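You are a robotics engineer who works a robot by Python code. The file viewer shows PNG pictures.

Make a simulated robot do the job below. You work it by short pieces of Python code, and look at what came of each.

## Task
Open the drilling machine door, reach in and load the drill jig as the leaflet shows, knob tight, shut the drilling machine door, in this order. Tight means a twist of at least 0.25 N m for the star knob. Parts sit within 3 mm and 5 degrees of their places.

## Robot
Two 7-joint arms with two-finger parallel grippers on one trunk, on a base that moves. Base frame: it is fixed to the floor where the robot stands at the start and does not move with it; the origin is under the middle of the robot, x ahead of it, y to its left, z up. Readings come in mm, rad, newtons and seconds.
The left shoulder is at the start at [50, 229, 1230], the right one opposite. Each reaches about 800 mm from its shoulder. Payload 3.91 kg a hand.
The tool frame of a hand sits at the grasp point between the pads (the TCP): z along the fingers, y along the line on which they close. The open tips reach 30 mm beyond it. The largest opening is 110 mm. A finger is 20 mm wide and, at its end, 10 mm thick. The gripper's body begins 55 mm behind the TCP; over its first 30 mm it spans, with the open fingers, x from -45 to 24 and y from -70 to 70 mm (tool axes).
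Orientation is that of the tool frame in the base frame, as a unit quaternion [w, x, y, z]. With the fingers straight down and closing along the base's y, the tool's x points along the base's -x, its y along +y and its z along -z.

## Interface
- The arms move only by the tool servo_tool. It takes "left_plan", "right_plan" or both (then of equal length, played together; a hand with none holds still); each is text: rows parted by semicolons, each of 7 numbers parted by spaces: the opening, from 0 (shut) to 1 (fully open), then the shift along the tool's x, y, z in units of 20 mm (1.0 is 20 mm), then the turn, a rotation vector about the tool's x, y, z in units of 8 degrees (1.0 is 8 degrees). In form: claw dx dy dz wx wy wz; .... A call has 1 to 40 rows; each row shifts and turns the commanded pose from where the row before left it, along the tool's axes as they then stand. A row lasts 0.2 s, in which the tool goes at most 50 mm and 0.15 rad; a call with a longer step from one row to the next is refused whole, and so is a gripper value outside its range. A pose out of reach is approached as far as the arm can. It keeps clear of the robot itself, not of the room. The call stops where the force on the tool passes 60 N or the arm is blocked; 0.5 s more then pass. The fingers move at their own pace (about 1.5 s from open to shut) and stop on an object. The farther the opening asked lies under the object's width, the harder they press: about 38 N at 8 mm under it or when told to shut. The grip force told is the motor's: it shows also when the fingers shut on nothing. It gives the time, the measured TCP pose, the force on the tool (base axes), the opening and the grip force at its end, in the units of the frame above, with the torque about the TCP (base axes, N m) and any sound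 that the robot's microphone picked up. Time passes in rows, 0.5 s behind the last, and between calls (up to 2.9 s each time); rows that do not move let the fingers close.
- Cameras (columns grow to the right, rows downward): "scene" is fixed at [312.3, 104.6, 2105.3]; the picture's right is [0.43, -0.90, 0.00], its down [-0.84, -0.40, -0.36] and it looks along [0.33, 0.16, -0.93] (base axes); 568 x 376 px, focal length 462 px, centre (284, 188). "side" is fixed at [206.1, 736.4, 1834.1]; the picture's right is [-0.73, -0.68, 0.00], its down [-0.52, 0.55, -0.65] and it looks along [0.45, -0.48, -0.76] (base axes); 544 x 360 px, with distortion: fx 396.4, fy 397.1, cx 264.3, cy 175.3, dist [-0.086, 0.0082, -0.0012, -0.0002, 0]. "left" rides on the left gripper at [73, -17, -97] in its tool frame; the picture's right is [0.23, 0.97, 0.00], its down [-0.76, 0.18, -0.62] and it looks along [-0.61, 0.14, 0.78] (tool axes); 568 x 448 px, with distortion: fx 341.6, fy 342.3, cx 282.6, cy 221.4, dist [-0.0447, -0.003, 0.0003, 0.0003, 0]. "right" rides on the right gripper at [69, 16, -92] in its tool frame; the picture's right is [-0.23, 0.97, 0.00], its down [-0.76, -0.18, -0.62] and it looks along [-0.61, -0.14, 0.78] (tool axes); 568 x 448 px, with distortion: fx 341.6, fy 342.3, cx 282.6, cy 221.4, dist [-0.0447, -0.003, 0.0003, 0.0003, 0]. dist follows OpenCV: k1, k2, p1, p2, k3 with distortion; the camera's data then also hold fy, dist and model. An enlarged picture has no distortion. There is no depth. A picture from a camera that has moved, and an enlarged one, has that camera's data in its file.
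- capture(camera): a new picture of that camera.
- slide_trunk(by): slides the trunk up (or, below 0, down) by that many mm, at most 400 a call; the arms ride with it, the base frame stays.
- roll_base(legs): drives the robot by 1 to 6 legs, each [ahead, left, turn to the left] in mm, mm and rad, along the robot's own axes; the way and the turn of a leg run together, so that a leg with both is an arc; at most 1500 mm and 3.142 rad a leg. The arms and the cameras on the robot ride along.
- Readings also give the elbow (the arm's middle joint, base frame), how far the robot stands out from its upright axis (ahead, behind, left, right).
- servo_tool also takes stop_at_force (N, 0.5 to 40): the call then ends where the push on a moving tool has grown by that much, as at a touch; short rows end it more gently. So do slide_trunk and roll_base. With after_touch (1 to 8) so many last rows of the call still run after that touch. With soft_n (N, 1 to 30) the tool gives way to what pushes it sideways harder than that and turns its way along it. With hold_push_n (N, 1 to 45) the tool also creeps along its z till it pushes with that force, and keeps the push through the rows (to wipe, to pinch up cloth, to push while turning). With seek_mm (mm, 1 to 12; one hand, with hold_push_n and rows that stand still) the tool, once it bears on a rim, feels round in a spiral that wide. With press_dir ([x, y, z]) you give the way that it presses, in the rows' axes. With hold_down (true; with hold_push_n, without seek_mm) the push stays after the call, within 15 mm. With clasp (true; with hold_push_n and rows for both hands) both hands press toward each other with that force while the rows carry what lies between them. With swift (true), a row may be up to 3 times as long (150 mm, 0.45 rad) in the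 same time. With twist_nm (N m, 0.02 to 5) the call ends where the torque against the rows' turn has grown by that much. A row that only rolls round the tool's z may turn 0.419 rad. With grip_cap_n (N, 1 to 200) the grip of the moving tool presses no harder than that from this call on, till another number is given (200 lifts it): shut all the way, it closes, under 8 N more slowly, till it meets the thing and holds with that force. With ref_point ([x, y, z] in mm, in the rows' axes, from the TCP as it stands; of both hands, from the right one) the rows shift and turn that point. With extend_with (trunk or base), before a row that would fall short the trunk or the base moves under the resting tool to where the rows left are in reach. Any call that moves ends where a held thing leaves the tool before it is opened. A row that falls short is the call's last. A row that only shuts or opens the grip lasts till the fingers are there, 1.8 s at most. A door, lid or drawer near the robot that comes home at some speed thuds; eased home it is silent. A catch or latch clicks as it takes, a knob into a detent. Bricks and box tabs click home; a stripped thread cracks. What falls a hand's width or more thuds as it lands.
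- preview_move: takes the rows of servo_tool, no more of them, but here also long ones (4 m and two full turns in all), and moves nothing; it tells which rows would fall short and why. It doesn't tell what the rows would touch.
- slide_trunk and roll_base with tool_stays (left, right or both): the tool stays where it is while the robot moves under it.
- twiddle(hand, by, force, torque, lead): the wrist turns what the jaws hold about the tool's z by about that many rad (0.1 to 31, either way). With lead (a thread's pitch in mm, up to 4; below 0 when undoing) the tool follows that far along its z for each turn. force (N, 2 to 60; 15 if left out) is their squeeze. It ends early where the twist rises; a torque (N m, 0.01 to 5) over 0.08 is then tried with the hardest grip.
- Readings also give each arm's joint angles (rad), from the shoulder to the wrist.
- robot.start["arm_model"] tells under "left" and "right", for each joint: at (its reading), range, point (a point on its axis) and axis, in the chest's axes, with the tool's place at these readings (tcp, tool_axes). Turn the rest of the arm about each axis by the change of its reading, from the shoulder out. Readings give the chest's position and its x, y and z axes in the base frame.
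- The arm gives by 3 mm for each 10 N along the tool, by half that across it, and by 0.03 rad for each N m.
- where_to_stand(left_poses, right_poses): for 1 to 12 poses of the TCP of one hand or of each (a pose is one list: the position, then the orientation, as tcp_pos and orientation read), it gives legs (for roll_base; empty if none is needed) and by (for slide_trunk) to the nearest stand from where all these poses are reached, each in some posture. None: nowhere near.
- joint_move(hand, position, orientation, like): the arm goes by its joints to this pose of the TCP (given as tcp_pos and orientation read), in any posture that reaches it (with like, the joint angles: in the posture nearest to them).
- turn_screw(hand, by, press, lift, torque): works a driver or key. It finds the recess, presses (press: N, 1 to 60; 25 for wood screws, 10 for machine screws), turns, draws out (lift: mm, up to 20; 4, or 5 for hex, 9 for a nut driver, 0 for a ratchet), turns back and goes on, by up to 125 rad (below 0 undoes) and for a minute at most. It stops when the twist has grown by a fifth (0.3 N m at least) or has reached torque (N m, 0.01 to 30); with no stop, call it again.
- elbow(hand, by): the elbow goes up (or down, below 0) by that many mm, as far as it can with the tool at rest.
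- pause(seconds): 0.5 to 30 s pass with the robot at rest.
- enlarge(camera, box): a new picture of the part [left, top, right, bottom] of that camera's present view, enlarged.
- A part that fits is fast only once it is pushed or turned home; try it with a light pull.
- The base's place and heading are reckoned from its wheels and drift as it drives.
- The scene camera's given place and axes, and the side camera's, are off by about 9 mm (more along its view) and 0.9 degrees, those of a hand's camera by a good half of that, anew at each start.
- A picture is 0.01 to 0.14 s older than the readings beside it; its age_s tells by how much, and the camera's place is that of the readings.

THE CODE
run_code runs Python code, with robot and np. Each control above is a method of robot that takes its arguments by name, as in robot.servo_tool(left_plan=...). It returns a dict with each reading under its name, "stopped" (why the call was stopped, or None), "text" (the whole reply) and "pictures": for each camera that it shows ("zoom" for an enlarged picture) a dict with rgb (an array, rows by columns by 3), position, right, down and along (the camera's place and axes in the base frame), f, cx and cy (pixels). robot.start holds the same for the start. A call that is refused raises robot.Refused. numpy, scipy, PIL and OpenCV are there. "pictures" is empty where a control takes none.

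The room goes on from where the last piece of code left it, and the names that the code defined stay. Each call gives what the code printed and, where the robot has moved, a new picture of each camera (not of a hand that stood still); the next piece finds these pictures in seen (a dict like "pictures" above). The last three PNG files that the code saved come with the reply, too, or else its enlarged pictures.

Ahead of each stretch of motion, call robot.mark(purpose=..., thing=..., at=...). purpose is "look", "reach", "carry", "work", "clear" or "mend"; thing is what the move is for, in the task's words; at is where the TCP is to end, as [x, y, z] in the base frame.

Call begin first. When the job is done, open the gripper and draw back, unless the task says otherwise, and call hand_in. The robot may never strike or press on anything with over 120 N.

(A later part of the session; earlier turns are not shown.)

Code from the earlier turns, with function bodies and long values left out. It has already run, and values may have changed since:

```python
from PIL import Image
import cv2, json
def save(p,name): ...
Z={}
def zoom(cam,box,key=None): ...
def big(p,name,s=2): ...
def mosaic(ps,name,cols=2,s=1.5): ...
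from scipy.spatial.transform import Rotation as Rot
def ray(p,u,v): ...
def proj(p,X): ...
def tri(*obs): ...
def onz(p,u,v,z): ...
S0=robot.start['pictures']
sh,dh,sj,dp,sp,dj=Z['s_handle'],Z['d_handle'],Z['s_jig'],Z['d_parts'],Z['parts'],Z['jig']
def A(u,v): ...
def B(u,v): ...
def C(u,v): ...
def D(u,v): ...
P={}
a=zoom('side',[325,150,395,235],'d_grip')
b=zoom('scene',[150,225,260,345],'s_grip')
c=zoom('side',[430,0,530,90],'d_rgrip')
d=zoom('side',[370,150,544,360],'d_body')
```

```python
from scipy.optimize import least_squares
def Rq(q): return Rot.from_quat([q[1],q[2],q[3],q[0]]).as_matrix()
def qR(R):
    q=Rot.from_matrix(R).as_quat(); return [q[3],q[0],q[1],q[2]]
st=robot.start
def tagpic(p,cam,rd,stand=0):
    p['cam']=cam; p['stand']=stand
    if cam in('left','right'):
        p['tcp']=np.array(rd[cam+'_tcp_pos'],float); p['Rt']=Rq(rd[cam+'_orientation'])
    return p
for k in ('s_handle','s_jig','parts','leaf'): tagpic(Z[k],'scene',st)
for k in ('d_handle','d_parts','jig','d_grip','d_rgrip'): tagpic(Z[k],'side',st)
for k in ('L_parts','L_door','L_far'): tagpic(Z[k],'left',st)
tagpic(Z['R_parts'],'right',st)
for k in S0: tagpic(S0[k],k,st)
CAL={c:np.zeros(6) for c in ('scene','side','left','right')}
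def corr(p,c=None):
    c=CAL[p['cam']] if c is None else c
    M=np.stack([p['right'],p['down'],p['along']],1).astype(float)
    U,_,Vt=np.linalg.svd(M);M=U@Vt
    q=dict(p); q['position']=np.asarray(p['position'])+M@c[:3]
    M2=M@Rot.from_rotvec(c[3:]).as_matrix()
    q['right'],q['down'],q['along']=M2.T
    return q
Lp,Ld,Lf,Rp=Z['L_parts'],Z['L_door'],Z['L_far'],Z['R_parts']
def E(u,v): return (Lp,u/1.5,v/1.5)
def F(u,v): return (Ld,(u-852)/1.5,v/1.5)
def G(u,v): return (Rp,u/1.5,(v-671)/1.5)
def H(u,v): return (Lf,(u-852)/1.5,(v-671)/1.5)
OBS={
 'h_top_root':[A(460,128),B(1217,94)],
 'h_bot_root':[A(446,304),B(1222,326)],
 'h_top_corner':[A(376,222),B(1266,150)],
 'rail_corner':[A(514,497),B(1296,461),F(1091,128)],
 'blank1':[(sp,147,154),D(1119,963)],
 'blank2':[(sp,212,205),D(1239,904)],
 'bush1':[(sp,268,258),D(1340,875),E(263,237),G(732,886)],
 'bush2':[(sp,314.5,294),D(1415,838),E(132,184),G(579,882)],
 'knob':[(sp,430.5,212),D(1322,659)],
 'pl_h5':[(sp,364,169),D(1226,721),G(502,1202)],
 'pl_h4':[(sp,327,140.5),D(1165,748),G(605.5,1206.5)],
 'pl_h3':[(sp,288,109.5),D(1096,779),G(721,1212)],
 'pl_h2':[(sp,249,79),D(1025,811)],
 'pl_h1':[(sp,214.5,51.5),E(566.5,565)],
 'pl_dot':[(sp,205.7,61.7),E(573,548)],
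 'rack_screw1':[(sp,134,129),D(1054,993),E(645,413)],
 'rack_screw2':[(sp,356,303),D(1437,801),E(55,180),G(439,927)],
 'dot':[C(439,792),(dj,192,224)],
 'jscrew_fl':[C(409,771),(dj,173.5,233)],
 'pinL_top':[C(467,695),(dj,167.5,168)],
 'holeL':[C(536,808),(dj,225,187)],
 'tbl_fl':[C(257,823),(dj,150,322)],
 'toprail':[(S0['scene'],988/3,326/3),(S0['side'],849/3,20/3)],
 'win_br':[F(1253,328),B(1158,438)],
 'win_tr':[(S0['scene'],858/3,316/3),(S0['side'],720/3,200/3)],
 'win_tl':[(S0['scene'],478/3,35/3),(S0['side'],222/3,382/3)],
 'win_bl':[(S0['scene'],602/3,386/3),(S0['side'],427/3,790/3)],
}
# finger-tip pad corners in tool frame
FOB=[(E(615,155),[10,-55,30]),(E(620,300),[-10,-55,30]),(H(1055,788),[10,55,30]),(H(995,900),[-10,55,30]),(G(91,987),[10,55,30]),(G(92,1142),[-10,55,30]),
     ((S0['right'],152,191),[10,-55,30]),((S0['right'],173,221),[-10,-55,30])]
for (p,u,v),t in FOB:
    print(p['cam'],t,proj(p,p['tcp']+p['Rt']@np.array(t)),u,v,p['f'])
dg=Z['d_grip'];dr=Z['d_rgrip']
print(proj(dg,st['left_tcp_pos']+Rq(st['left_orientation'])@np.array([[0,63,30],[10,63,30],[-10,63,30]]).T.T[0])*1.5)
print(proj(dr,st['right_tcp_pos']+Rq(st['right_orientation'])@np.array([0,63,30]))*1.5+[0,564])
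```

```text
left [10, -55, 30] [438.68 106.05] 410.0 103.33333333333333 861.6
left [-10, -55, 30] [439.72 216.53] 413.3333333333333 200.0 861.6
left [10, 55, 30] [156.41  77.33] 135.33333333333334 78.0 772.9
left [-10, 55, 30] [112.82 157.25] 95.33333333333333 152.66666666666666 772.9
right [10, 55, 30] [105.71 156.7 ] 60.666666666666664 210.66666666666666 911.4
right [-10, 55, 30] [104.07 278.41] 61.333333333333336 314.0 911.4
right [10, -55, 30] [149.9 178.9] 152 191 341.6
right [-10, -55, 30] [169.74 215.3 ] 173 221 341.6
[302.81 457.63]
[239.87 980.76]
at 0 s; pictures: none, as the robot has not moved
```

```python
FOB=FOB+[((dg,316/1.5,455/1.5),[0,63,30],'left'),((dr,255/1.5,(973-564)/1.5),[0,63,30],'right')]
def und(p,u,v):
    fy=p.get('fy',p['f'])
    if p.get('dist') is not None:
        K=np.array([[p['f'],0,p['cx']],[0,fy,p['cy']],[0,0,1.]])
        return cv2.undistortPoints(np.array([[[u,v]]],float),K,np.asarray(p['dist'],float))[0,0]
    return np.array([(u-p['cx'])/p['f'],(v-p['cy'])/fy])
def nproj(q,X):
    d=X-q['position']; z=d@q['along']; return np.array([d@q['right']/z,d@q['down']/z]),z
cams=['scene','side','left','right']
def BA0():
    names=list(OBS); X0=np.array([tri(*OBS[n])[0] for n in names])
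    U={n:[und(*o) for o in OBS[n]] for n in names}
    def res(x):
        c={k:x[6*i:6*i+6] for i,k in enumerate(cams)}; X=dict(zip(names,x[24:].reshape(-1,3))); r=[]
        for k in cams:
            sp_,sr=(6,0.011) if k in('scene','side') else (3.5,0.006)
            r+=list(c[k][:3]/sp_)+list(c[k][3:]/sr)
        cache={}
        def cq(p):
            if id(p) not in cache: cache[id(p)]=corr(p,c[p['cam']])
            return cache[id(p)]
        for n in names:
            for o,m in zip(OBS[n],U[n]):
                s=1.2 if not n.startswith(('h_','win','top')) else 3
                r+=list((nproj(cq(o[0]),X[n])[0]-m)*o[0]['f']/s)
        for f in FOB:
            o,t=f[0],np.array(f[1],float); h=f[2] if len(f)>2 else o[0]['cam']
            W=np.array(st[h+'_tcp_pos'])+Rq(st[h+'_orientation'])@t
            m,z=nproj(cq(o[0]),W); r+=list((m-und(*o))*z/(1.0 if len(f)==2 else 2.5))
        for a_,b_ in [('bush1','bush2'),('blank1','blank2'),('pl_h1','pl_h5'),('pl_h2','pl_h4'),('pl_h3','pl_h1'),('pl_dot','pl_h1'),('rack_screw1','rack_screw2'),('win_tr','win_tl'),('win_br','win_bl')]:
            r.append((X[a_][2]-X[b_][2])/(0.3 if 'win' not in a_ else 2))
        for a_,b_ in [('h_top_root','h_bot_root'),('win_tl','win_bl'),('toprail','rail_corner'),('win_tr','win_br')]:
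            r+=list((X[a_][:2]-X[b_][:2])/2)
        return np.array(r)
    s=least_squares(res,np.r_[np.zeros(24),X0.ravel()],loss='soft_l1',x_scale=np.r_[np.tile([1,1,1,.002,.002,.002],4),np.ones(X0.size)])
    for i,k in enumerate(cams): CAL[k]=s.x[6*i:6*i+6]; print(k,CAL[k][:3],np.degrees(CAL[k][3:]))
    print('rms',np.sqrt(np.mean(s.fun**2)),np.abs(s.fun).max())
    return dict(zip(names,s.x[24:].reshape(-1,3)))
P=BA0()
for n in P: print(n,P[n])
for a_,b_ in [('pl_h1','pl_h5'),('rack_screw1','rack_screw2'),('blank1','bush2'),('win_tl','win_tr'),('win_bl','win_br')]:
    d=P[a_]-P[b_]; print(a_,b_,np.linalg.norm(d[:2]),np.degrees(np.arctan2(d[0],d[1])))
```

```text
scene [-5.4  1.7  2.2] [-0.38 -0.41 -0.14]
side [-0.93 -2.46 -6.67] [-0.27 -0.41  0.17]
left [4.35 0.87 0.83] [ 0.06 -0.11 -0.23]
right [  1.67  -4.12 -11.21] [-0.06  0.33 -0.07]
rms 0.4391060105453978 3.201774728789644
h_top_root [ 677.16  254.23 1179.59]
h_bot_root [676.88 254.37 999.45]
h_top_corner [ 633.88  265.37 1178.7 ]
rail_corner [659.91 208.9  837.24]
blank1 [698.28  83.17 850.33]
blank2 [677.54   5.35 850.33]
bush1 [658.22 -65.73 830.42]
bush2 [ 644.29 -119.04  830.41]
knob [ 768.6  -192.67  841.19]
pl_h5 [ 785.56 -121.05  828.53]
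pl_h4 [798.   -77.92 828.23]
pl_h3 [811.61 -30.12 828.52]
pl_h2 [825.25  18.04 828.24]
pl_h1 [837.68  61.68 828.53]
pl_dot [823.43  65.88 828.54]
rack_screw1 [725.8  104.54 821.06]
rack_screw2 [ 656.18 -160.13  821.05]
dot [896.24 490.16 894.77]
jscrew_fl [899.43 509.48 896.93]
pinL_top [922.37 483.4  956.07]
holeL [910.22 439.96 893.51]
tbl_fl [850.12 577.97 869.9 ]
toprail [ 660.01  208.76 1496.89]
win_br [690.09 295.68 919.72]
win_tr [ 690.32  295.68 1396.63]
win_tl [ 774.17  606.6  1396.55]
win_bl [774.17 606.72 919.78]
pl_h1 pl_h5 190.01235393255425 15.920468245135948
rack_screw1 rack_screw2 273.6684475464874 14.738336581145644
blank1 bush2 209.2948793823365 14.951152385657874
win_tl win_tr 322.02315744435435 15.092900819940649
win_bl win_br 322.2048335043791 15.126098555905738
at 0 s; pictures: none, as the robot has not moved
```

```python
YAW=np.radians(-15.05); O=np.array([677.0,254.3,0]); RB=Rot.from_rotvec([0,0,YAW]).as_matrix()
def toB(X): return (np.asarray(X,float)-O)@RB
def toW(X): return np.asarray(X,float)@RB.T+O
for n in P: print(n,toB(P[n]))
def onplane(p,u,v,ax,val):
    o,d=ray(corr(p),u,v); o=toB(o); d=d@RB; return o+d*(val-o[ax])/d[ax]
sc,sd=S0['scene'],S0['side']
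print('robot',toB([0,0,0]))
print('jig top z 894:')
for n,(u,v) in dict(holeL=(225,187),holeR=(315,146),pinL=(182,206),stud=(270,166),pinR=(352.5,127),s_fr=(382,136),s_br=(358,102),s_bl=(153.5,195),c_fl=(171,250),c_fr=(396,141)).items():
    print(n,onplane(dj,u,v,2,894))
for n,(u,v) in dict(pinL=(167.5,168),stud=(259,124),pinR=(346.5,89)).items(): print(n,onplane(dj,u,v,0,178))
print('table',[onplane(dj,u,v,2,870) for u,v in [(150,322),(459,171),(358,33),(73,155)]])
print('rack foot',onplane(Lp,65/1.5,58/1.5,0,30), 'bench corner', tri((corr(sc),262/3,189/3),(corr(Lf),(1518-852)/1.5,(1205-671)/1.5)))
for z in (800,805):
  print('bench edge',[onplane(sc,u/3,v/3,2,z) for u,v in [(262,189),(868,690),(1392,1120),(1700,600)]])
  print('leaflet',[onplane(sc,u/3,v/3,2,z) for u,v in [(1134,528),(1520,751)]])
for z in (840,850,860):
  print(z,'inner floor',[onplane(sd,u/3,v/3,2,z) for u,v in [(392,490),(513,440),(597,372),(730,545)]],[onplane(sc,u/3,v/3,2,z) for u,v in [(612,362),(745,238)]])
print('door edges',[onplane(sd,u/3,v/3,0,0) for u,v in [(388,860),(62,318),(828,640),(834,48)]])
print('rail left',onplane(sc,287/3,166/3,2,837),onplane(sc,303/3,150/3,2,837))
print('legs',[onplane(sc,u/3,v/3,2,0) for u,v in [(503,482),(1178,1060),(1255,1120)]],[onplane(sd,u/3,v/3,2,0) for u,v in [(1052,785),(1112,750),(1466,520)]])
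```

```text
h_top_root [   0.17   -0.03 1179.59]
h_bot_root [ -0.13   0.04 999.45]
h_top_corner [ -44.51   -0.5  1178.7 ]
rail_corner [ -4.72 -48.28 837.24]
blank1 [  64.99 -159.74  850.33]
blank2 [  65.17 -240.27  850.33]
bush1 [  64.96 -313.93  830.42]
bush2 [  65.35 -369.03  830.41]
knob [ 204.52 -407.85  841.19]
pl_h5 [ 202.3  -334.28  828.53]
pl_h4 [ 203.11 -289.41  828.23]
pl_h3 [ 203.85 -239.71  828.52]
pl_h2 [ 204.52 -189.66  828.24]
pl_h1 [ 205.18 -144.29  828.53]
pl_dot [ 190.34 -143.93  828.54]
rack_screw1 [  86.01 -131.95  821.06]
rack_screw2 [  87.5  -405.62  821.05]
dot [150.48 284.7  894.77]
jscrew_fl [148.54 304.18 896.93]
pinL_top [177.46 284.95 956.07]
holeL [177.01 239.85 893.51]
tbl_fl [ 83.14 357.52 869.9 ]
toprail [  -4.58  -48.39 1496.89]
win_br [  1.9   43.36 919.72]
win_tr [   2.12   43.42 1396.63]
win_tl [   2.36  365.45 1396.55]
win_bl [  2.33 365.57 919.78]
robot [-587.75 -421.37    0.  ]
jig top z 894:
holeL [176.06 239.66 894.  ]
holeR [175.93 140.06 894.  ]
pinL [176.8  285.08 894.  ]
stud [176.59 190.3  894.  ]
pinR [178.23  95.71 894.  ]
s_fr [150.9   74.97 894.  ]
s_br [206.28  75.31 894.  ]
s_bl [204.86 304.48 894.  ]
c_fl [132.91 313.07 894.  ]
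c_fr [137.19  65.68 894.  ]
pinL [178.   284.53 954.59]
stud [178.   189.13 959.35]
pinR [178.    94.6  954.16]
table [array([ 84.27, 358.2 , 870.  ]), array([ 84.85,  21.44, 870.  ]), array([320.76,  21.47, 870.  ]), array([320.27, 357.61, 870.  ])]
rack foot [  30.   -409.07  808.82] bench corner (array([ 876.55, 1134.07,  793.2 ]), [0.8, 0.8])
bench edge [array([-37.9 , 895.97, 800.  ]), array([-34.3 ,  -0.65, 800.  ]), array([ -29.7 , -598.13,  800.  ]), array([ 575.7 , -564.99,  800.  ])]
leaflet [array([271.22, -93.92, 800.  ]), array([ 326.75, -510.4 ,  800.  ])]
bench edge [array([-38.98, 891.63, 805.  ]), array([-35.38,  -1.55, 805.  ]), array([ -30.8 , -596.73,  805.  ]), array([ 572.27, -563.72,  805.  ])]
leaflet [array([268.96, -94.46, 805.  ]), array([ 324.28, -509.35,  805.  ])]
840 inner floor [array([438.7 , 265.38, 840.  ]), array([438.16, 114.36, 840.  ]), array([492.49, -22.12, 840.  ]), array([161.18, -24.39, 840.  ])] [array([ 50.  , 421.24, 840.  ]), array([251.02, 418.96, 840.  ])]
850 inner floor [array([428.51, 266.18, 850.  ]), array([427.97, 116.67, 850.  ]), array([481.76, -18.45, 850.  ]), array([153.76, -20.7 , 850.  ])] [array([ 47.09, 416.04, 850.  ]), array([246.52, 413.78, 850.  ])]
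860 inner floor [array([418.31, 266.98, 860.  ]), array([417.78, 118.98, 860.  ]), array([471.02, -14.78, 860.  ]), array([146.34, -17.  , 860.  ])] [array([ 44.18, 410.83, 860.  ]), array([242.01, 408.59, 860.  ])]
door edges [array([  0.  , 423.09, 847.68]), array([   0.  ,  422.07, 1471.19]), array([  0.  , -47.8 , 837.65]), array([   0.  ,  -40.99, 1478.21])]
rail left [ -7.99 866.22 837.  ] [ 17.66 869.08 837.  ]
legs [array([ 13.95, 836.81,   0.  ]), array([  14.67, -546.92,    0.  ]), array([  21.11, -675.58,    0.  ])] [array([  23.73, -538.65,    0.  ]), array([  20.02, -672.46,    0.  ]), array([   25.65, -1668.5 ,     0.  ])]
at 0 s; pictures: none, as the robot has not moved
```

```python
import time
r=robot.preview_move(left_plan="1 0 -5 5 0 0 0; 1 -5 -5 0 0 0 0"); print(r)
r=robot.preview_move(left_plan="1 -20 0 0 0 0 0"); print(r['text'])
def Rdown(yaw_b):  # tool down; yaw_b=0: closes along b, camera toward robot
    return RB@Rot.from_rotvec([0,0,np.radians(yaw_b)]).as_matrix()@np.diag([-1.,1,-1])
def pose(B,R): return [float(x) for x in toW(B)]+[float(x) for x in qR(R)]
jig=[pose([177,240,945],Rdown(0)),pose([177,140,945],Rdown(0)),pose([177,190,1020],Rdown(0))]
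parts=[pose([65,-160,860],Rdown(0)),pose([65,-369,850],Rdown(0)),pose([204,-240,845],Rdown(90)),pose([204,-408,850],Rdown(0))]
for h in('left','right'):
    for nm,ps in(('all',jig+parts),('jig',jig),('parts',parts)):
        r=robot.where_to_stand(**{h+'_poses':ps}); print(h,nm,r['text'] if isinstance(r,dict) else r)
a=zoom('side',[380,260,500,360]); big(a,'m.png',2)
```

```text
{'stopped': None, 'text': 'left hand would fall short: row 2 (row 2: joint 1, 2 at its end (1 is at the shoulder); short by 36.0 mm and 0.0 rad; another posture of the arm reaches the last pose; with extend_with the robot looks for a place from which the rows are in reach)', 'left hand would fall short': 'row 2 (row 2: joint 1, 2 at its end (1 is at the shoulder); short by 36.0 mm and 0.0 rad; another posture of the arm reaches the last pose; with extend_with the robot looks for a place from which the rows are in reach)', 'pictures': {}}
left hand would fall short: row 1 (row 1: joint 1, 2, 6 at its end (1 is at the shoulder); short by 216.0 mm and 0.0 rad; no clear posture reaches the last pose from here; it does with the base 300.0 mm ahead and 0.0 to the left; with extend_with the robot looks for a place from which the rows are in reach)
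left all legs: [[375.0, 0.0, 0.0], [0.0, 0.0, -0.262]]
by: -100.0
left jig legs: [[375.0, 150.0, 0.0]]
by: -100.0
left parts legs: [[225.0, -225.0, 0.0], [0.0, 0.0, -0.262]]
by: -100.0
right all legs: [[450.0, 450.0, 0.0]]
by: -100.0
right jig legs: [[450.0, 450.0, 0.0]]
by: 0.0
right parts legs: [[300.0, 75.0, 0.0]]
by: -100.0
at 0 s; pictures: scene, side, m.png
```

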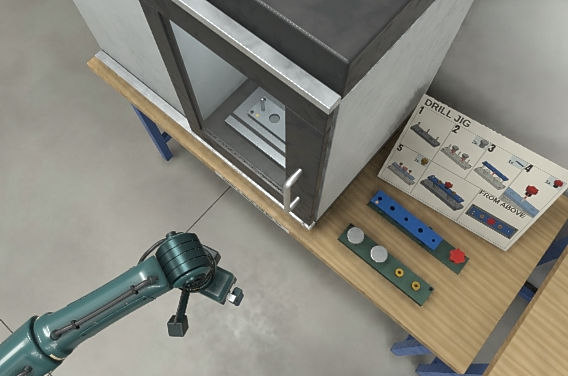

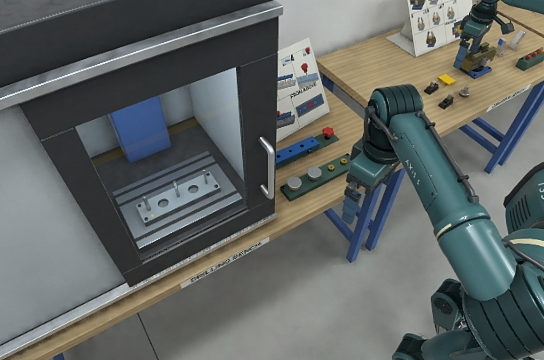

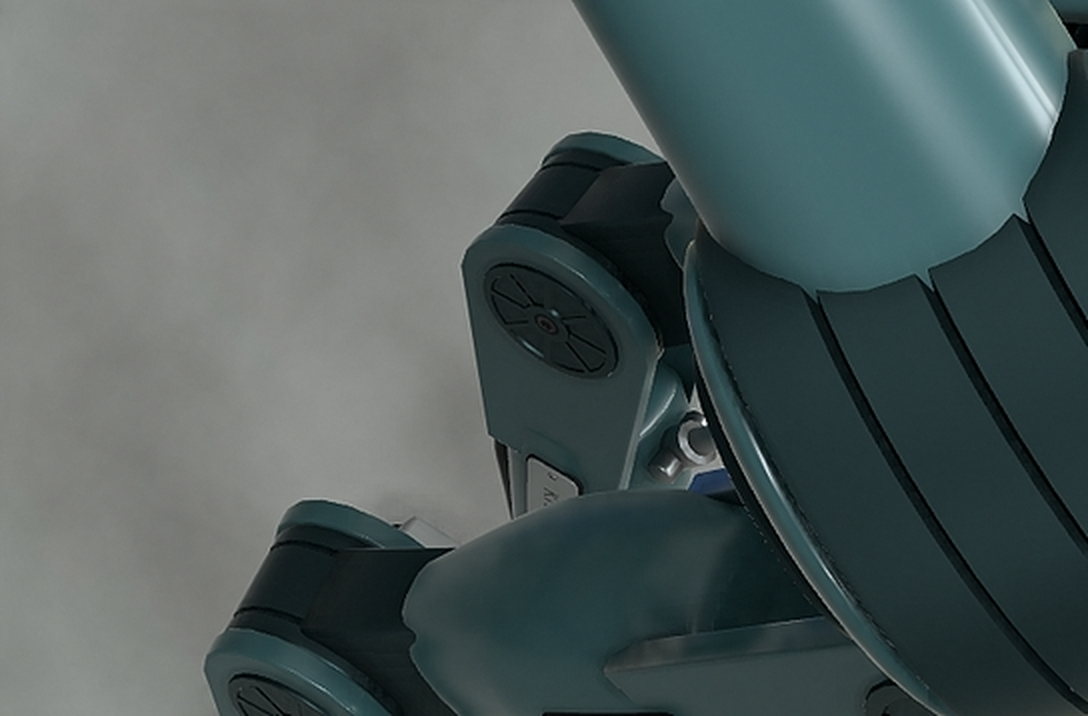

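```python
AM=robot.start['arm_model']
def rotm(ax,t):
    x,y,z=ax;c,s=np.cos(t),np.sin(t);C=1-c
    return np.array([[c+x*x*C,x*y*C-z*s,x*z*C+y*s],[y*x*C+z*s,c+y*y*C,y*z*C-x*s],[z*x*C-y*s,z*y*C+x*s,c+z*z*C]])
MOD={h:dict(at=np.array(AM[h]['at']),rng=np.array(AM[h]['range']),pt=np.array(AM[h]['point']),ax=np.array([np.array(a)/np.linalg.norm(a) for a in AM[h]['axis']]),tcp=np.array(AM[h]['tcp']),R=Rot.from_matrix(np.array(AM[h]['tool_axes']).T).as_matrix()) for h in AM}
def fk(q,h='left'):
    m=MOD[h];R=np.eye(3);t=np.zeros(3);pts=[];axs=[]
    for i in range(7):
        pts.append(R@m['pt'][i]+t);axs.append(R@m['ax'][i])
        Ri=rotm(m['ax'][i],q[i]-m['at'][i]); t=t+R@(m['pt'][i]-Ri@m['pt'][i]); R=R@Ri
    return R@m['tcp']+t,R@m['R'],np.array(pts),np.array(axs)
def jac(q,h='left'):
    p,R,pts,axs=fk(q,h)
    return p,R,pts,np.vstack([np.cross(axs,p-pts).T/300,axs.T])
def ik(q,p,R,h='left',it=60,null=None):
    q=np.array(q,float);rg=MOD[h]['rng']
    for k in range(it):
        p0,R0,pts,J=jac(q,h); e=np.r_[(p-p0)/300,Rot.from_matrix(R@R0.T).as_rotvec()]
        if np.abs(e).max()<1e-4 and null is None: break
        Jp=J.T@np.linalg.inv(J@J.T+1e-4*np.eye(6)); dq=Jp@e
        if null is not None and k<it-8: dq+=(np.eye(7)-Jp@J)@null(q)
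        q=np.clip(q+dq*min(1,0.3/(np.abs(dq).max()+1e-9)),rg[:,0],rg[:,1])
    return q,np.abs(e).max()*300
print(fk(np.zeros(7))[2],fk(np.zeros(7))[0],fk(np.zeros(7))[1])
# machine boxes in bench axes (lo,hi)
BOX=[((0,-48,800),(520,-10,1560)),((5,400,800),(520,870,1560)),((0,-48,1430),(520,870,1600)),((-35,-600,760),(580,900,805)),((0,-48,800),(520,870,872)),((270,-515,800),(480,-90,1000))]
DOOR_OPEN=[((-5,375,835),(20,870,1490)),((-55,415,990),(0,440,1190))]
def dbox(X,b): return np.linalg.norm(np.maximum(0,np.maximum(np.array(b[0])-X,X-np.array(b[1]))),axis=-1)
def chestT(stand):  # stand: (a,b of robot centre, heading rel. bench deg, chest z)
    return np.array([stand[0],stand[1],stand[3]],float),rotm([0,0,1],np.radians(stand[2]))
def clear(q,stand,boxes=None):
    t,Rc=chestT(stand);p,R,pts,_=fk(q);W=lambda x:x@Rc.T+t
    s,e,w=W(pts[1]),W(pts[3]),W(pts[5]);L=np.linspace(0,1,12)[:,None]
    X=np.vstack([s+(e-s)*L,e+(w-e)*L,[e],[w]]);r=np.r_[np.full(12,48),np.linspace(42,32,12),60,50]
    return min((dbox(X,b)-r).min() for b in (boxes or BOX+DOOR_OPEN)),e
def Rb(yaw): return rotm([0,0,1],np.radians(yaw))@np.diag([-1.,1,-1])
def family(B,R,stand,q0=(1.4,0.6,-1.2,1.0,0,0.5,0)):
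    t,Rc=chestT(stand);p=Rc.T@(np.array(B)-t);Rr=Rc.T@R;out=[]
    rg=MOD['left']['rng'];best=None
    for s in [q0,(1.5,.5,-1.5,1,-1.5,-1.5,0),(1.5,.5,-1.5,1,1.5,1.5,0),(1.5,.5,-1.5,1,1.5,-1.5,0),(1.5,.5,-1.5,1,-1.5,1.5,0)]:
        q,e=ik(s,p,Rr)
        if e<0.1: out.append(q)
    return out
stand=(-350,-330,0,1150)
for B,y in [([177,240,945],0),([177,140,945],0),([65,-160,860],0),([204,-240,845],90),([204,-240,845],-90),([204,-408,850],0)]:
    print(B,y)
    for q in family(B,Rb(y),stand): print('   ',q,*clear(q,stand))
```

```text
[[  50.    164.6     0.  ]
 [  50.    229.      0.  ]
 [  49.98  228.98  -93.04]
 [  69.96  229.02 -310.02]
 [  49.95  228.98 -406.07]
 [  49.93  228.94 -610.01]
 [  49.98  228.96 -665.01]] [  49.96  228.92 -800.01] [[-1. -0. -0.]
 [-0.  1. -0.]
 [ 0. -0. -1.]]
[177, 240, 945] 0
    [ 1.79  0.92 -2.21  0.7   2.02 -1.38 -0.3 ] 109.99448068879747 [-100.85  135.23 1182.34]
    [ 1.11  0.68 -0.05  0.7   0.35 -1.88 -0.5 ] 68.53063652732007 [ -75.3    94.16 1060.93]
    [ 1.37  0.94 -1.15  0.7   1.3  -1.64 -0.28] 109.99657816315664 [-105.91  139.49 1118.3 ]
    [ 1.51  0.97 -1.49  0.7   1.53 -1.56 -0.26] 110.0008461125858 [-107.45  142.55 1139.09]
[177, 140, 945] 0
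    [ 1.79  1.   -2.    1.14  1.78 -1.4   0.1 ] 100.01959003198795 [-119.92  150.17 1181.58]
    [ 1.49  1.03 -1.49  1.14  1.53 -1.56  0.11] 100.0273641780143 [-123.36  154.26 1137.67]
[65, -160, 860] 0
    [ 1.03  0.75 -1.23  1.92  1.19 -1.66  1.08] -30.459338837458134 [ -91.35   96.23 1031.36]
    [ 1.32  0.78 -1.6   1.92  1.34 -1.44  1.15] -36.54545454545455 [ -73.38  103.6  1092.6 ]
    [ 1.38  0.78 -1.66  1.92 -1.78  1.41 -1.98] -36.54545454545455 [ -70.43  103.05 1103.38]
[204, -240, 845] 90
    [ 1.61  0.23 -2.07  1.14 -1.31  1.15 -0.73] -60.0 [   5.99  -47.46 1153.79]
    [ 0.77 -0.35  0.05  1.14 -0.3  -1.91  1.67] 24.792581518613133 [ -83.26 -204.87  953.16]
    [ 0.77 -0.33  0.03  1.14  2.86  1.91 -1.46] 24.691342257079754 [ -82.49 -201.61  952.32]
    [ 1.32  0.3  -1.52  1.14  1.36 -1.45  2.42] -53.0162731161343 [  -6.98  -29.54 1075.53]
    [ 1.38  0.3  -1.64  1.14 -1.68  1.39 -0.71] -56.90205582213673 [  -3.1   -29.82 1092.61]
[204, -240, 845] -90
    [ 1.83  0.03 -2.57  1.14 -0.76  0.89  2.23] -6.703265036430281 [   4.44 -101.3  1211.88]
    [ 0.9   0.08 -0.67  1.14  0.58 -1.85 -0.99] 1.9900406672784499 [-47.22 -88.16 969.87]
    [ 1.83  0.03 -2.57  1.14 -0.76  0.89  2.23] -6.70449111619007 [   4.44 -101.3  1211.88]
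    [ 1.37  0.3  -1.61  1.14  1.43 -1.4  -0.71] -55.877351203569674 [  -4.12  -29.53 1087.88]
    [ 1.38  0.3  -1.62  1.14 -1.7   1.39  2.43] -56.43030403080212 [  -3.57  -29.76 1090.29]
[204, -408, 850] 0
    [ 1.21 -0.32 -1.06  0.51  0.86 -1.55  0.75] 27.231365630307906 [ -26.14 -215.21 1057.99]
    [ 1.36 -0.28 -1.57  0.51  1.42 -1.42  0.81] 27.220883020303532 [ -14.77 -207.25 1087.83]
    [ 1.38 -0.29 -1.64  0.51 -1.65  1.4  -2.33] 27.124781716101324 [ -14.01 -207.7  1092.24]
at 0 s; pictures: none, as the robot has not moved
```

```python
def Rdoor(pitch=0,yaw=0): return rotm([0,0,1],np.radians(yaw))@rotm([0,1,0],np.radians(-90+pitch))@np.diag([-1.,1,-1])
print(Rdoor(10))
SD=(-570,-260,0,1229); SP=(-370,-549,0,1229); SJ=(-370,-249,0,1229)
def ikB(q,B,R,stand,**k):
    t,Rc=chestT(stand); return ik(q,Rc.T@(np.array(B,float)-t),Rc.T@R,**k)
for seed in [(0.2,0.8,-0.6,2.0,2.0,-1.0,0),(0.3,1.1,-0.9,2.0,2.2,-1.0,-0.5),(0.0,0.5,-0.3,2.0,1.5,-.6,-0.5)]:
    q,e=ikB(seed,[-130,0,1090],Rdoor(10),SD); print('pre',q,e,clear(q,SD)[1]); qq=q
    q0=np.array(st['left_joint angles'])
    print('   path',[tuple(np.round(fk(q0+(q-q0)*s)[0]).astype(int).tolist()) for s in np.linspace(0,1,6)])
    for b in [0,100,200,300,430]:
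        for k in range(1): q,e=ikB(q,[-50,b,1090],Rdoor(10),SD)
        print('   ',b,q,round(e,2),clear(q,SD)[1])
q=np.array([1,.8,-1.2,1.3,1.3,-1.5,0])
for nm,B,y,s in [('b1',[65,-160,860],0,SP),('b2',[65,-240,860],0,SP),('pl',[204,-240,845],90,SP),('pl',[204,-240,845],-90,SP),('kn',[204,-408,850],0,SP),('bu',[65,-369,850],0,SP),('mid',[-90,-110,1020],0,SP),('hL',[177,240,945],0,SJ),('hR',[177,140,945],0,SJ),('st',[177,190,1010],90,SJ)]:
    q1,e=ikB(q,B,Rb(y),s); print(nm,q1,round(e,2),*clear(q1,s))
```

```text
[[-0.17  0.    0.98]
 [ 0.    1.    0.  ]
 [-0.98  0.   -0.17]]
pre [-0.09  0.84 -0.21  2.5  -0.17 -0.99  0.94] 0.0022310453420004706 [-518.73  196.72 1017.7 ]
   path [(367, 298, 57), (398, 396, -25), (417, 439, -108), (435, 420, -168), (447, 349, -183), (440, 260, -139)]
    0 [ 0.22  0.77 -0.35  2.23 -0.08 -0.95  0.87] 0.0 [-451.02  179.22 1010.92]
    100 [-0.    1.04 -0.09  2.14  0.1  -0.65  0.96] 0.01 [-500.33  235.83 1071.12]
    200 [-0.31  1.24  0.2   1.93  0.24 -0.32  1.02] 0.01 [-531.    263.23 1129.91]
    300 [-0.61  1.4   0.42  1.63  0.39  0.02  1.02] 0.01 [-531.13  275.72 1180.97]
    430 [-0.98  1.73  0.4   1.03  0.8   0.58  1.01] 0.01 [-463.6   274.1  1244.52]
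pre [ 0.89  1.34 -1.36  2.5  -0.33 -1.16  1.66] 0.009026492116520523 [-446.93  266.16 1175.47]
   path [(367, 298, 57), (376, 439, -6), (377, 513, -76), (401, 503, -135), (438, 409, -161), (440, 260, -139)]
    0 [ 0.98  1.18 -1.31  2.23 -0.2  -1.04  1.58] 0.0 [-403.59  248.05 1157.66]
    100 [ 0.94  1.45 -1.29  2.14 -0.26 -0.7   1.74] 0.0 [-469.91  274.2  1199.76]
    200 [ 0.93  1.6  -1.29  1.93 -0.53 -0.38  2.07] 0.0 [-507.9   279.42 1226.84]
    300 [ 1.08  1.63 -1.44  1.63 -1.57 -0.19  3.  ] 42.73 [-517.19  279.65 1230.44]
    430 [ 2.01  1.45 -2.51  1.03 -2.47 -0.54  3.  ] 361.34 [-469.83  275.53 1234.55]
pre [-0.14  0.22  0.06  2.5   0.09 -0.96  0.17] 1.2631095614779042e-05 [-541.86   37.22  926.71]
   path [(367, 298, 57), (394, 385, -33), (412, 408, -128), (429, 372, -190), (443, 309, -194), (440, 260, -139)]
    0 [ 0.12  0.22  0.    2.23  0.08 -0.95  0.16] 0.0 [-465.39   35.68  930.54]
    100 [ 0.05  0.47  0.22  2.14  0.44 -0.83  0.1 ] 0.0 [-486.75  113.25  955.88]
    200 [-0.04  0.72  0.37  1.93  0.82 -0.64 -0.04] 0.01 [-510.95  179.29 1000.51]
    300 [-0.13  0.98  0.41  1.63  1.4  -0.45 -0.41] 0.0 [-523.38  231.04 1062.17]
    430 [ 0.24  1.03  0.35  1.03  1.89 -0.73 -1.09] 0.0 [-465.98  238.79 1084.76]
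b1 [ 0.82  1.12 -1.15  1.6   1.25 -1.32  0.46] 0.01 43.075908821826445 [-202.54  -49.44 1131.47]
b2 [ 0.85  0.99 -1.19  1.7   1.16 -1.39  0.67] 0.0 82.31100326542447 [-175.74  -70.86 1112.24]
pl [ 1.01  0.55 -1.08  0.92  1.09 -1.42  1.86] 0.0 24.793763825336555 [ -83.9  -173.04 1090.54]
pl [ 1.1   0.58 -1.3   0.92  1.25 -1.34 -1.25] 0.0 24.72201926698081 [ -77.42 -166.08 1110.77]
kn [ 1.08  0.28 -1.25  0.92  1.09 -1.43  0.61] 0.02 27.230373567970958 [ -48.9  -253.93 1092.43]
bu [ 0.88  0.69 -1.26  1.7   1.04 -1.49  0.95] 0.0 91.03249179529266 [-122.45 -136.41 1074.79]
mid [ 0.88  1.85 -1.07  2.2   1.62 -1.33  0.39] 0.0 59.304283571592734 [-367.17  -17.36 1280.89]
hL [ 1.17  0.88 -1.11  0.88  1.28 -1.52 -0.05] 0.0 109.97978726430648 [-121.22  206.91 1154.79]
hR [ 1.14  0.85 -1.13  1.17  1.27 -1.56  0.26] 0.0 100.03786029895639 [-117.53  199.94 1144.49]
st [ 1.21  0.89 -1.01  1.11  1.24 -1.71  1.7 ] 0.01 134.2033766860485 [-121.04  209.81 1164.87]
at 0 s; pictures: none, as the robot has not moved
```

```python
from scipy.spatial.transform import Slerp
from scipy.interpolate import splprep, splev
CUR=dict(st); STAND=0; LOG=[]
def upd(r,show=True):
    global CUR
    CUR={**CUR,**{k:v for k,v in r.items() if k!='pictures'}}
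    LOG.append({k:v for k,v in r.items() if k!='pictures'})
    for k,p in r.get('pictures',{}).items():
        if k in cams: tagpic(p,k,CUR,STAND)
    if show:
        print('t',r.get('clock'),'stopped:',r.get('stopped'),'| tcpB',toB(CUR['left_tcp_pos']),'rotB',np.degrees(Rot.from_matrix(RB.T@Rq(CUR['left_orientation'])@Rb(0).T).as_rotvec()),'| F',np.array(CUR['left_wrist_force'])@RB,'T',np.array(CUR['left_wrist_torque'])@RB,'w',CUR['left_width'],'g',CUR['left_grasp_force'])
        print('   q',CUR['left_joint angles'],'elbowB',toB(CUR['left_elbow']),'chestB',toB(CUR['chest position']))
        known=('clock','left_','right_','trunk travel','robot x','stands out','chest ')
        for l in r['text'].split('\n'):
            if not l.startswith(known): print('   >>',l)
    return r
def tcpB(): return toB(CUR['left_tcp_pos'])
def RtB(): return RB.T@Rq(CUR['left_orientation'])
def mark(purpose,thing,B): robot.mark(purpose=purpose,thing=thing,at=[round(float(x),1) for x in toW(B)])
def standNow():
    c=toB(CUR['chest position']); x=np.array(CUR['chest axes'][0])@RB
    return (c[0],c[1],np.degrees(np.arctan2(x[1],x[0])),c[2])
def legTo(s):
    c=standNow(); th=np.radians(s[2]-c[2]); d=np.array([s[0]-c[0],s[1]-c[1],0])
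    w=rotm([0,0,1],-np.radians(c[2])-th/2)@d*((th/2)/np.sin(th/2) if abs(th)>1e-6 else 1)
    return [round(float(w[0]),1),round(float(w[1]),1),round(float(th),4)]
def roll(s,**k):
    global STAND
    l=legTo(s); STAND+=1; print('leg',l); return upd(robot.roll_base(legs=[l],**k))
SD=(-590,-255,0,1229)
qd,e=ikB((0.0,0.45,-0.1,2.2,0.05,-0.95,0.4),[-130,0,1090],Rdoor(10),SD); print(qd,e,clear(qd,SD)[1])
q=qd
for b in [0,100,200,300,430]:
    q,e=ikB(q,[-50,b,1090],Rdoor(10),SD); print('   ',b,q,round(e,2),clear(q,SD)[1])
t,Rc=chestT(SD); pr=np.array([-130,0,1090.])-t+np.array([0,0,1229]); print(pr)
mark('reach','drilling machine door handle',[-50,0,1090])
r=upd(robot.joint_move(hand='left',position=[float(x) for x in pr],orientation=[float(x) for x in qR(Rdoor(10))],like=[float(x) for x in qd]))
if not r['stopped']: r=roll(SD)
print(r['text'])
```

```text
[-0.06  0.42 -0.06  2.44 -0.02 -0.97  0.44] 3.215948201437363e-05 [-537.93  100.11  945.09]
    0 [ 0.19  0.4  -0.14  2.16  0.01 -0.93  0.42] 0.0 [-466.1    93.16  951.78]
    100 [ 0.09  0.66  0.06  2.07  0.33 -0.75  0.38] 0.0 [-497.7   165.25  987.87]
    200 [-0.04  0.93  0.19  1.88  0.68 -0.49  0.3 ] 0.0 [-526.9   225.32 1046.85]
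    300 [-0.24  1.41  0.07  1.58  1.25 -0.    0.17] 0.0 [-532.04  280.35 1178.02]
    430 [-0.99  1.92  0.1   0.98  1.22  0.7   0.88] 0.0 [-439.13  264.66 1272.04]
[ 460.  255. 1090.]
t 4.0 stopped: None | tcpB [-210.57  -55.27 1090.1 ] rotB [ 10.25 -79.48  12.77] | F [ 0.04  0.22 -0.7 ] T [-0.    0.01 -0.04] w 110.2 g 0.0
   q [0.672, 1.25, -1.089, 2.433, -0.284, -1.126, 1.55] elbowB [-597.36  113.48 1145.9 ] chestB [-588.25 -421.81 1231.6 ]
leg [20.2, 166.1, -0.2627]
t 6.4 stopped: None | tcpB [-127.01   -0.19 1090.1 ] rotB [ -0.2  -80.27  -0.11] | F [-0.27  0.24  0.2 ] T [-0.03 -0.02 -0.02] w 110.2 g 0.0
   q [0.667, 1.248, -1.089, 2.431, -0.3, -1.127, 1.552] elbowB [-459.62  262.46 1147.6 ] chestB [-588.48 -252.67 1232.1 ]
clock: 6.4
left_tcp_pos: [554.3, 287.1, 1090.1]
left_orientation: [0.639, 0.101, 0.758, -0.086]
left_wrist_force: [-0.2, 0.3, 0.2]
left_wrist_torque: [-0.03, -0.01, -0.02]
left_width: 110.2
left_grasp_force: 0.0
left_joint angles: [0.667, 1.248, -1.089, 2.431, -0.3, -1.127, 1.552]
left_elbow: [301.3, 627.1, 1147.6]
right_tcp_pos: [380.0, -375.9, 1199.5]
right_orientation: [0.0, 0.133, 0.991, -0.001]
right_wrist_force: [0.3, -0.1, 0.5]
right_wrist_torque: [0.02, -0.03, 0.02]
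right_width: 109.8
right_grasp_force: 0.0
right_joint angles: [-0.565, 2.225, 0.539, 1.408, 2.126, -1.539, 0.182]
right_elbow: [82.0, -333.8, 1388.9]
trunk travel left (down, up): [-452.0, 51.0]
robot x, y, heading: [41.5, 158.5, -0.267]
stands out: [513.0, 295.0, 581.0, 537.0]
chest position: [43.1, 163.1, 1232.1]
chest axes: [[0.9644, -0.2645, 0.0002], [0.2645, 0.9644, -0.0002], [-0.0002, 0.0003, 1.0]]
at 6 s; pictures: scene, right, left, side
```

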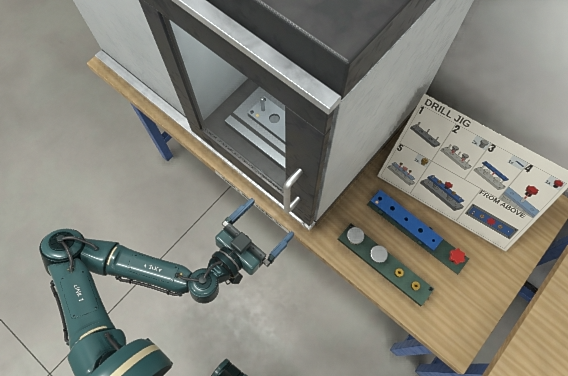

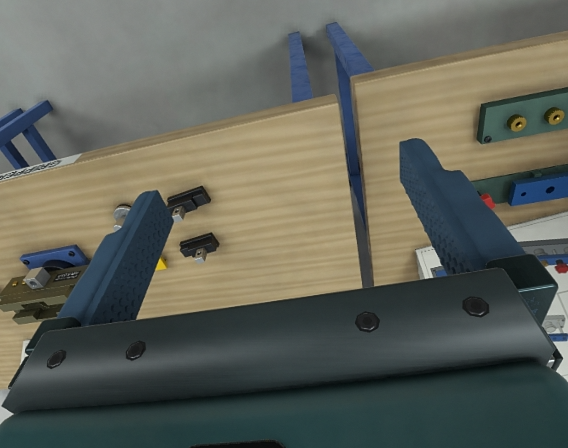

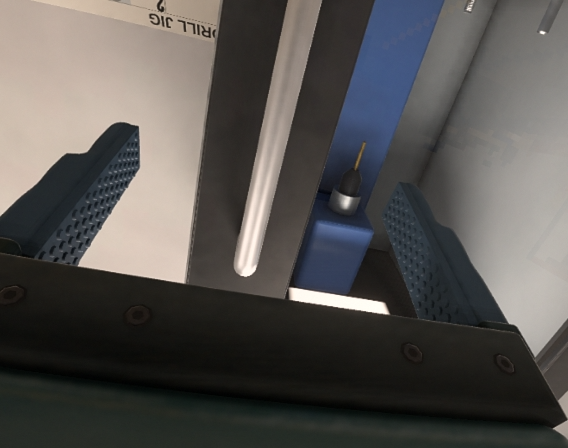

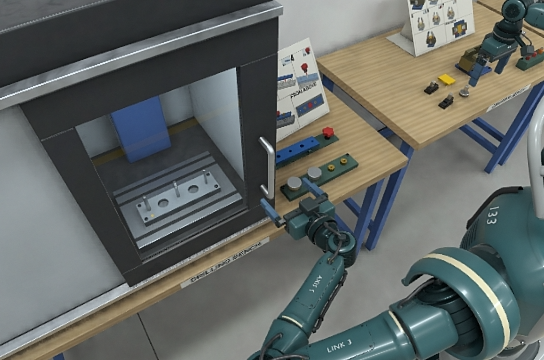

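```python
def zoom(cam,box,key=None):
    r=robot.enlarge(camera=cam,box=[int(round(b)) for b in box]); p=tagpic(r['pictures']['zoom'],cam,CUR,STAND)
    if key: Z[key]=p
    return p
def cap(cam='left'):
    r=robot.capture(camera=cam); return tagpic(r['pictures'][cam],cam,CUR,STAND)
def overlay(p,ptsB,name=None,s=2,col=(0,255,0)):
    im=cv2.resize(np.ascontiguousarray(p['rgb']),None,fx=s,fy=s,interpolation=cv2.INTER_CUBIC); q=corr(p)
    for B in ptsB:
        u,v=(proj(q,toW(B))+0.5)*s-0.5; cv2.circle(im,(int(round(u)),int(round(v))),3,col,-1)
    if name: Image.fromarray(im).save(name)
    return im
L1=cap(); Z['door_pre']=L1
overlay(L1,[[-44.5,0,z] for z in range(1000,1190,20)]+[[2,43.4,z] for z in range(920,1400,40)]+[[0,-48,z] for z in range(920,1400,40)],'a.png')
def rows_from(poses,grips,p0=None,R0=None):
    p=tcpB() if p0 is None else np.array(p0,float); R=RtB() if R0 is None else R0; out=[]
    for (pn,Rn),g in zip(poses,grips):
        d=R.T@(np.array(pn)-p)/20; w=np.degrees(Rot.from_matrix(R.T@Rn).as_rotvec())/8
        out.append(' '.join(['%.4f'%g]+['%.4f'%x for x in np.r_[d,w]])); p,R=np.array(pn,float),Rn
    return '; '.join(out)
ps=[([-50,b,1090],Rdoor(10)) for b in range(0,441,40)]
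print(robot.preview_move(left_plan=rows_from(ps,[0.5]*len(ps)))['text'])
a=zoom('left',[290,110,410,300],'spindle1'); b=zoom('scene',[200,165,320,285],'s_pre'); c=zoom('side',[240,130,360,250],'d_pre'); d=zoom('left',[430,0,568,100])
mosaic([a,b,c,d],'m.png')
```

```text
every row is in reach
at 6 s; pictures: scene, side, a.png, m.png
```

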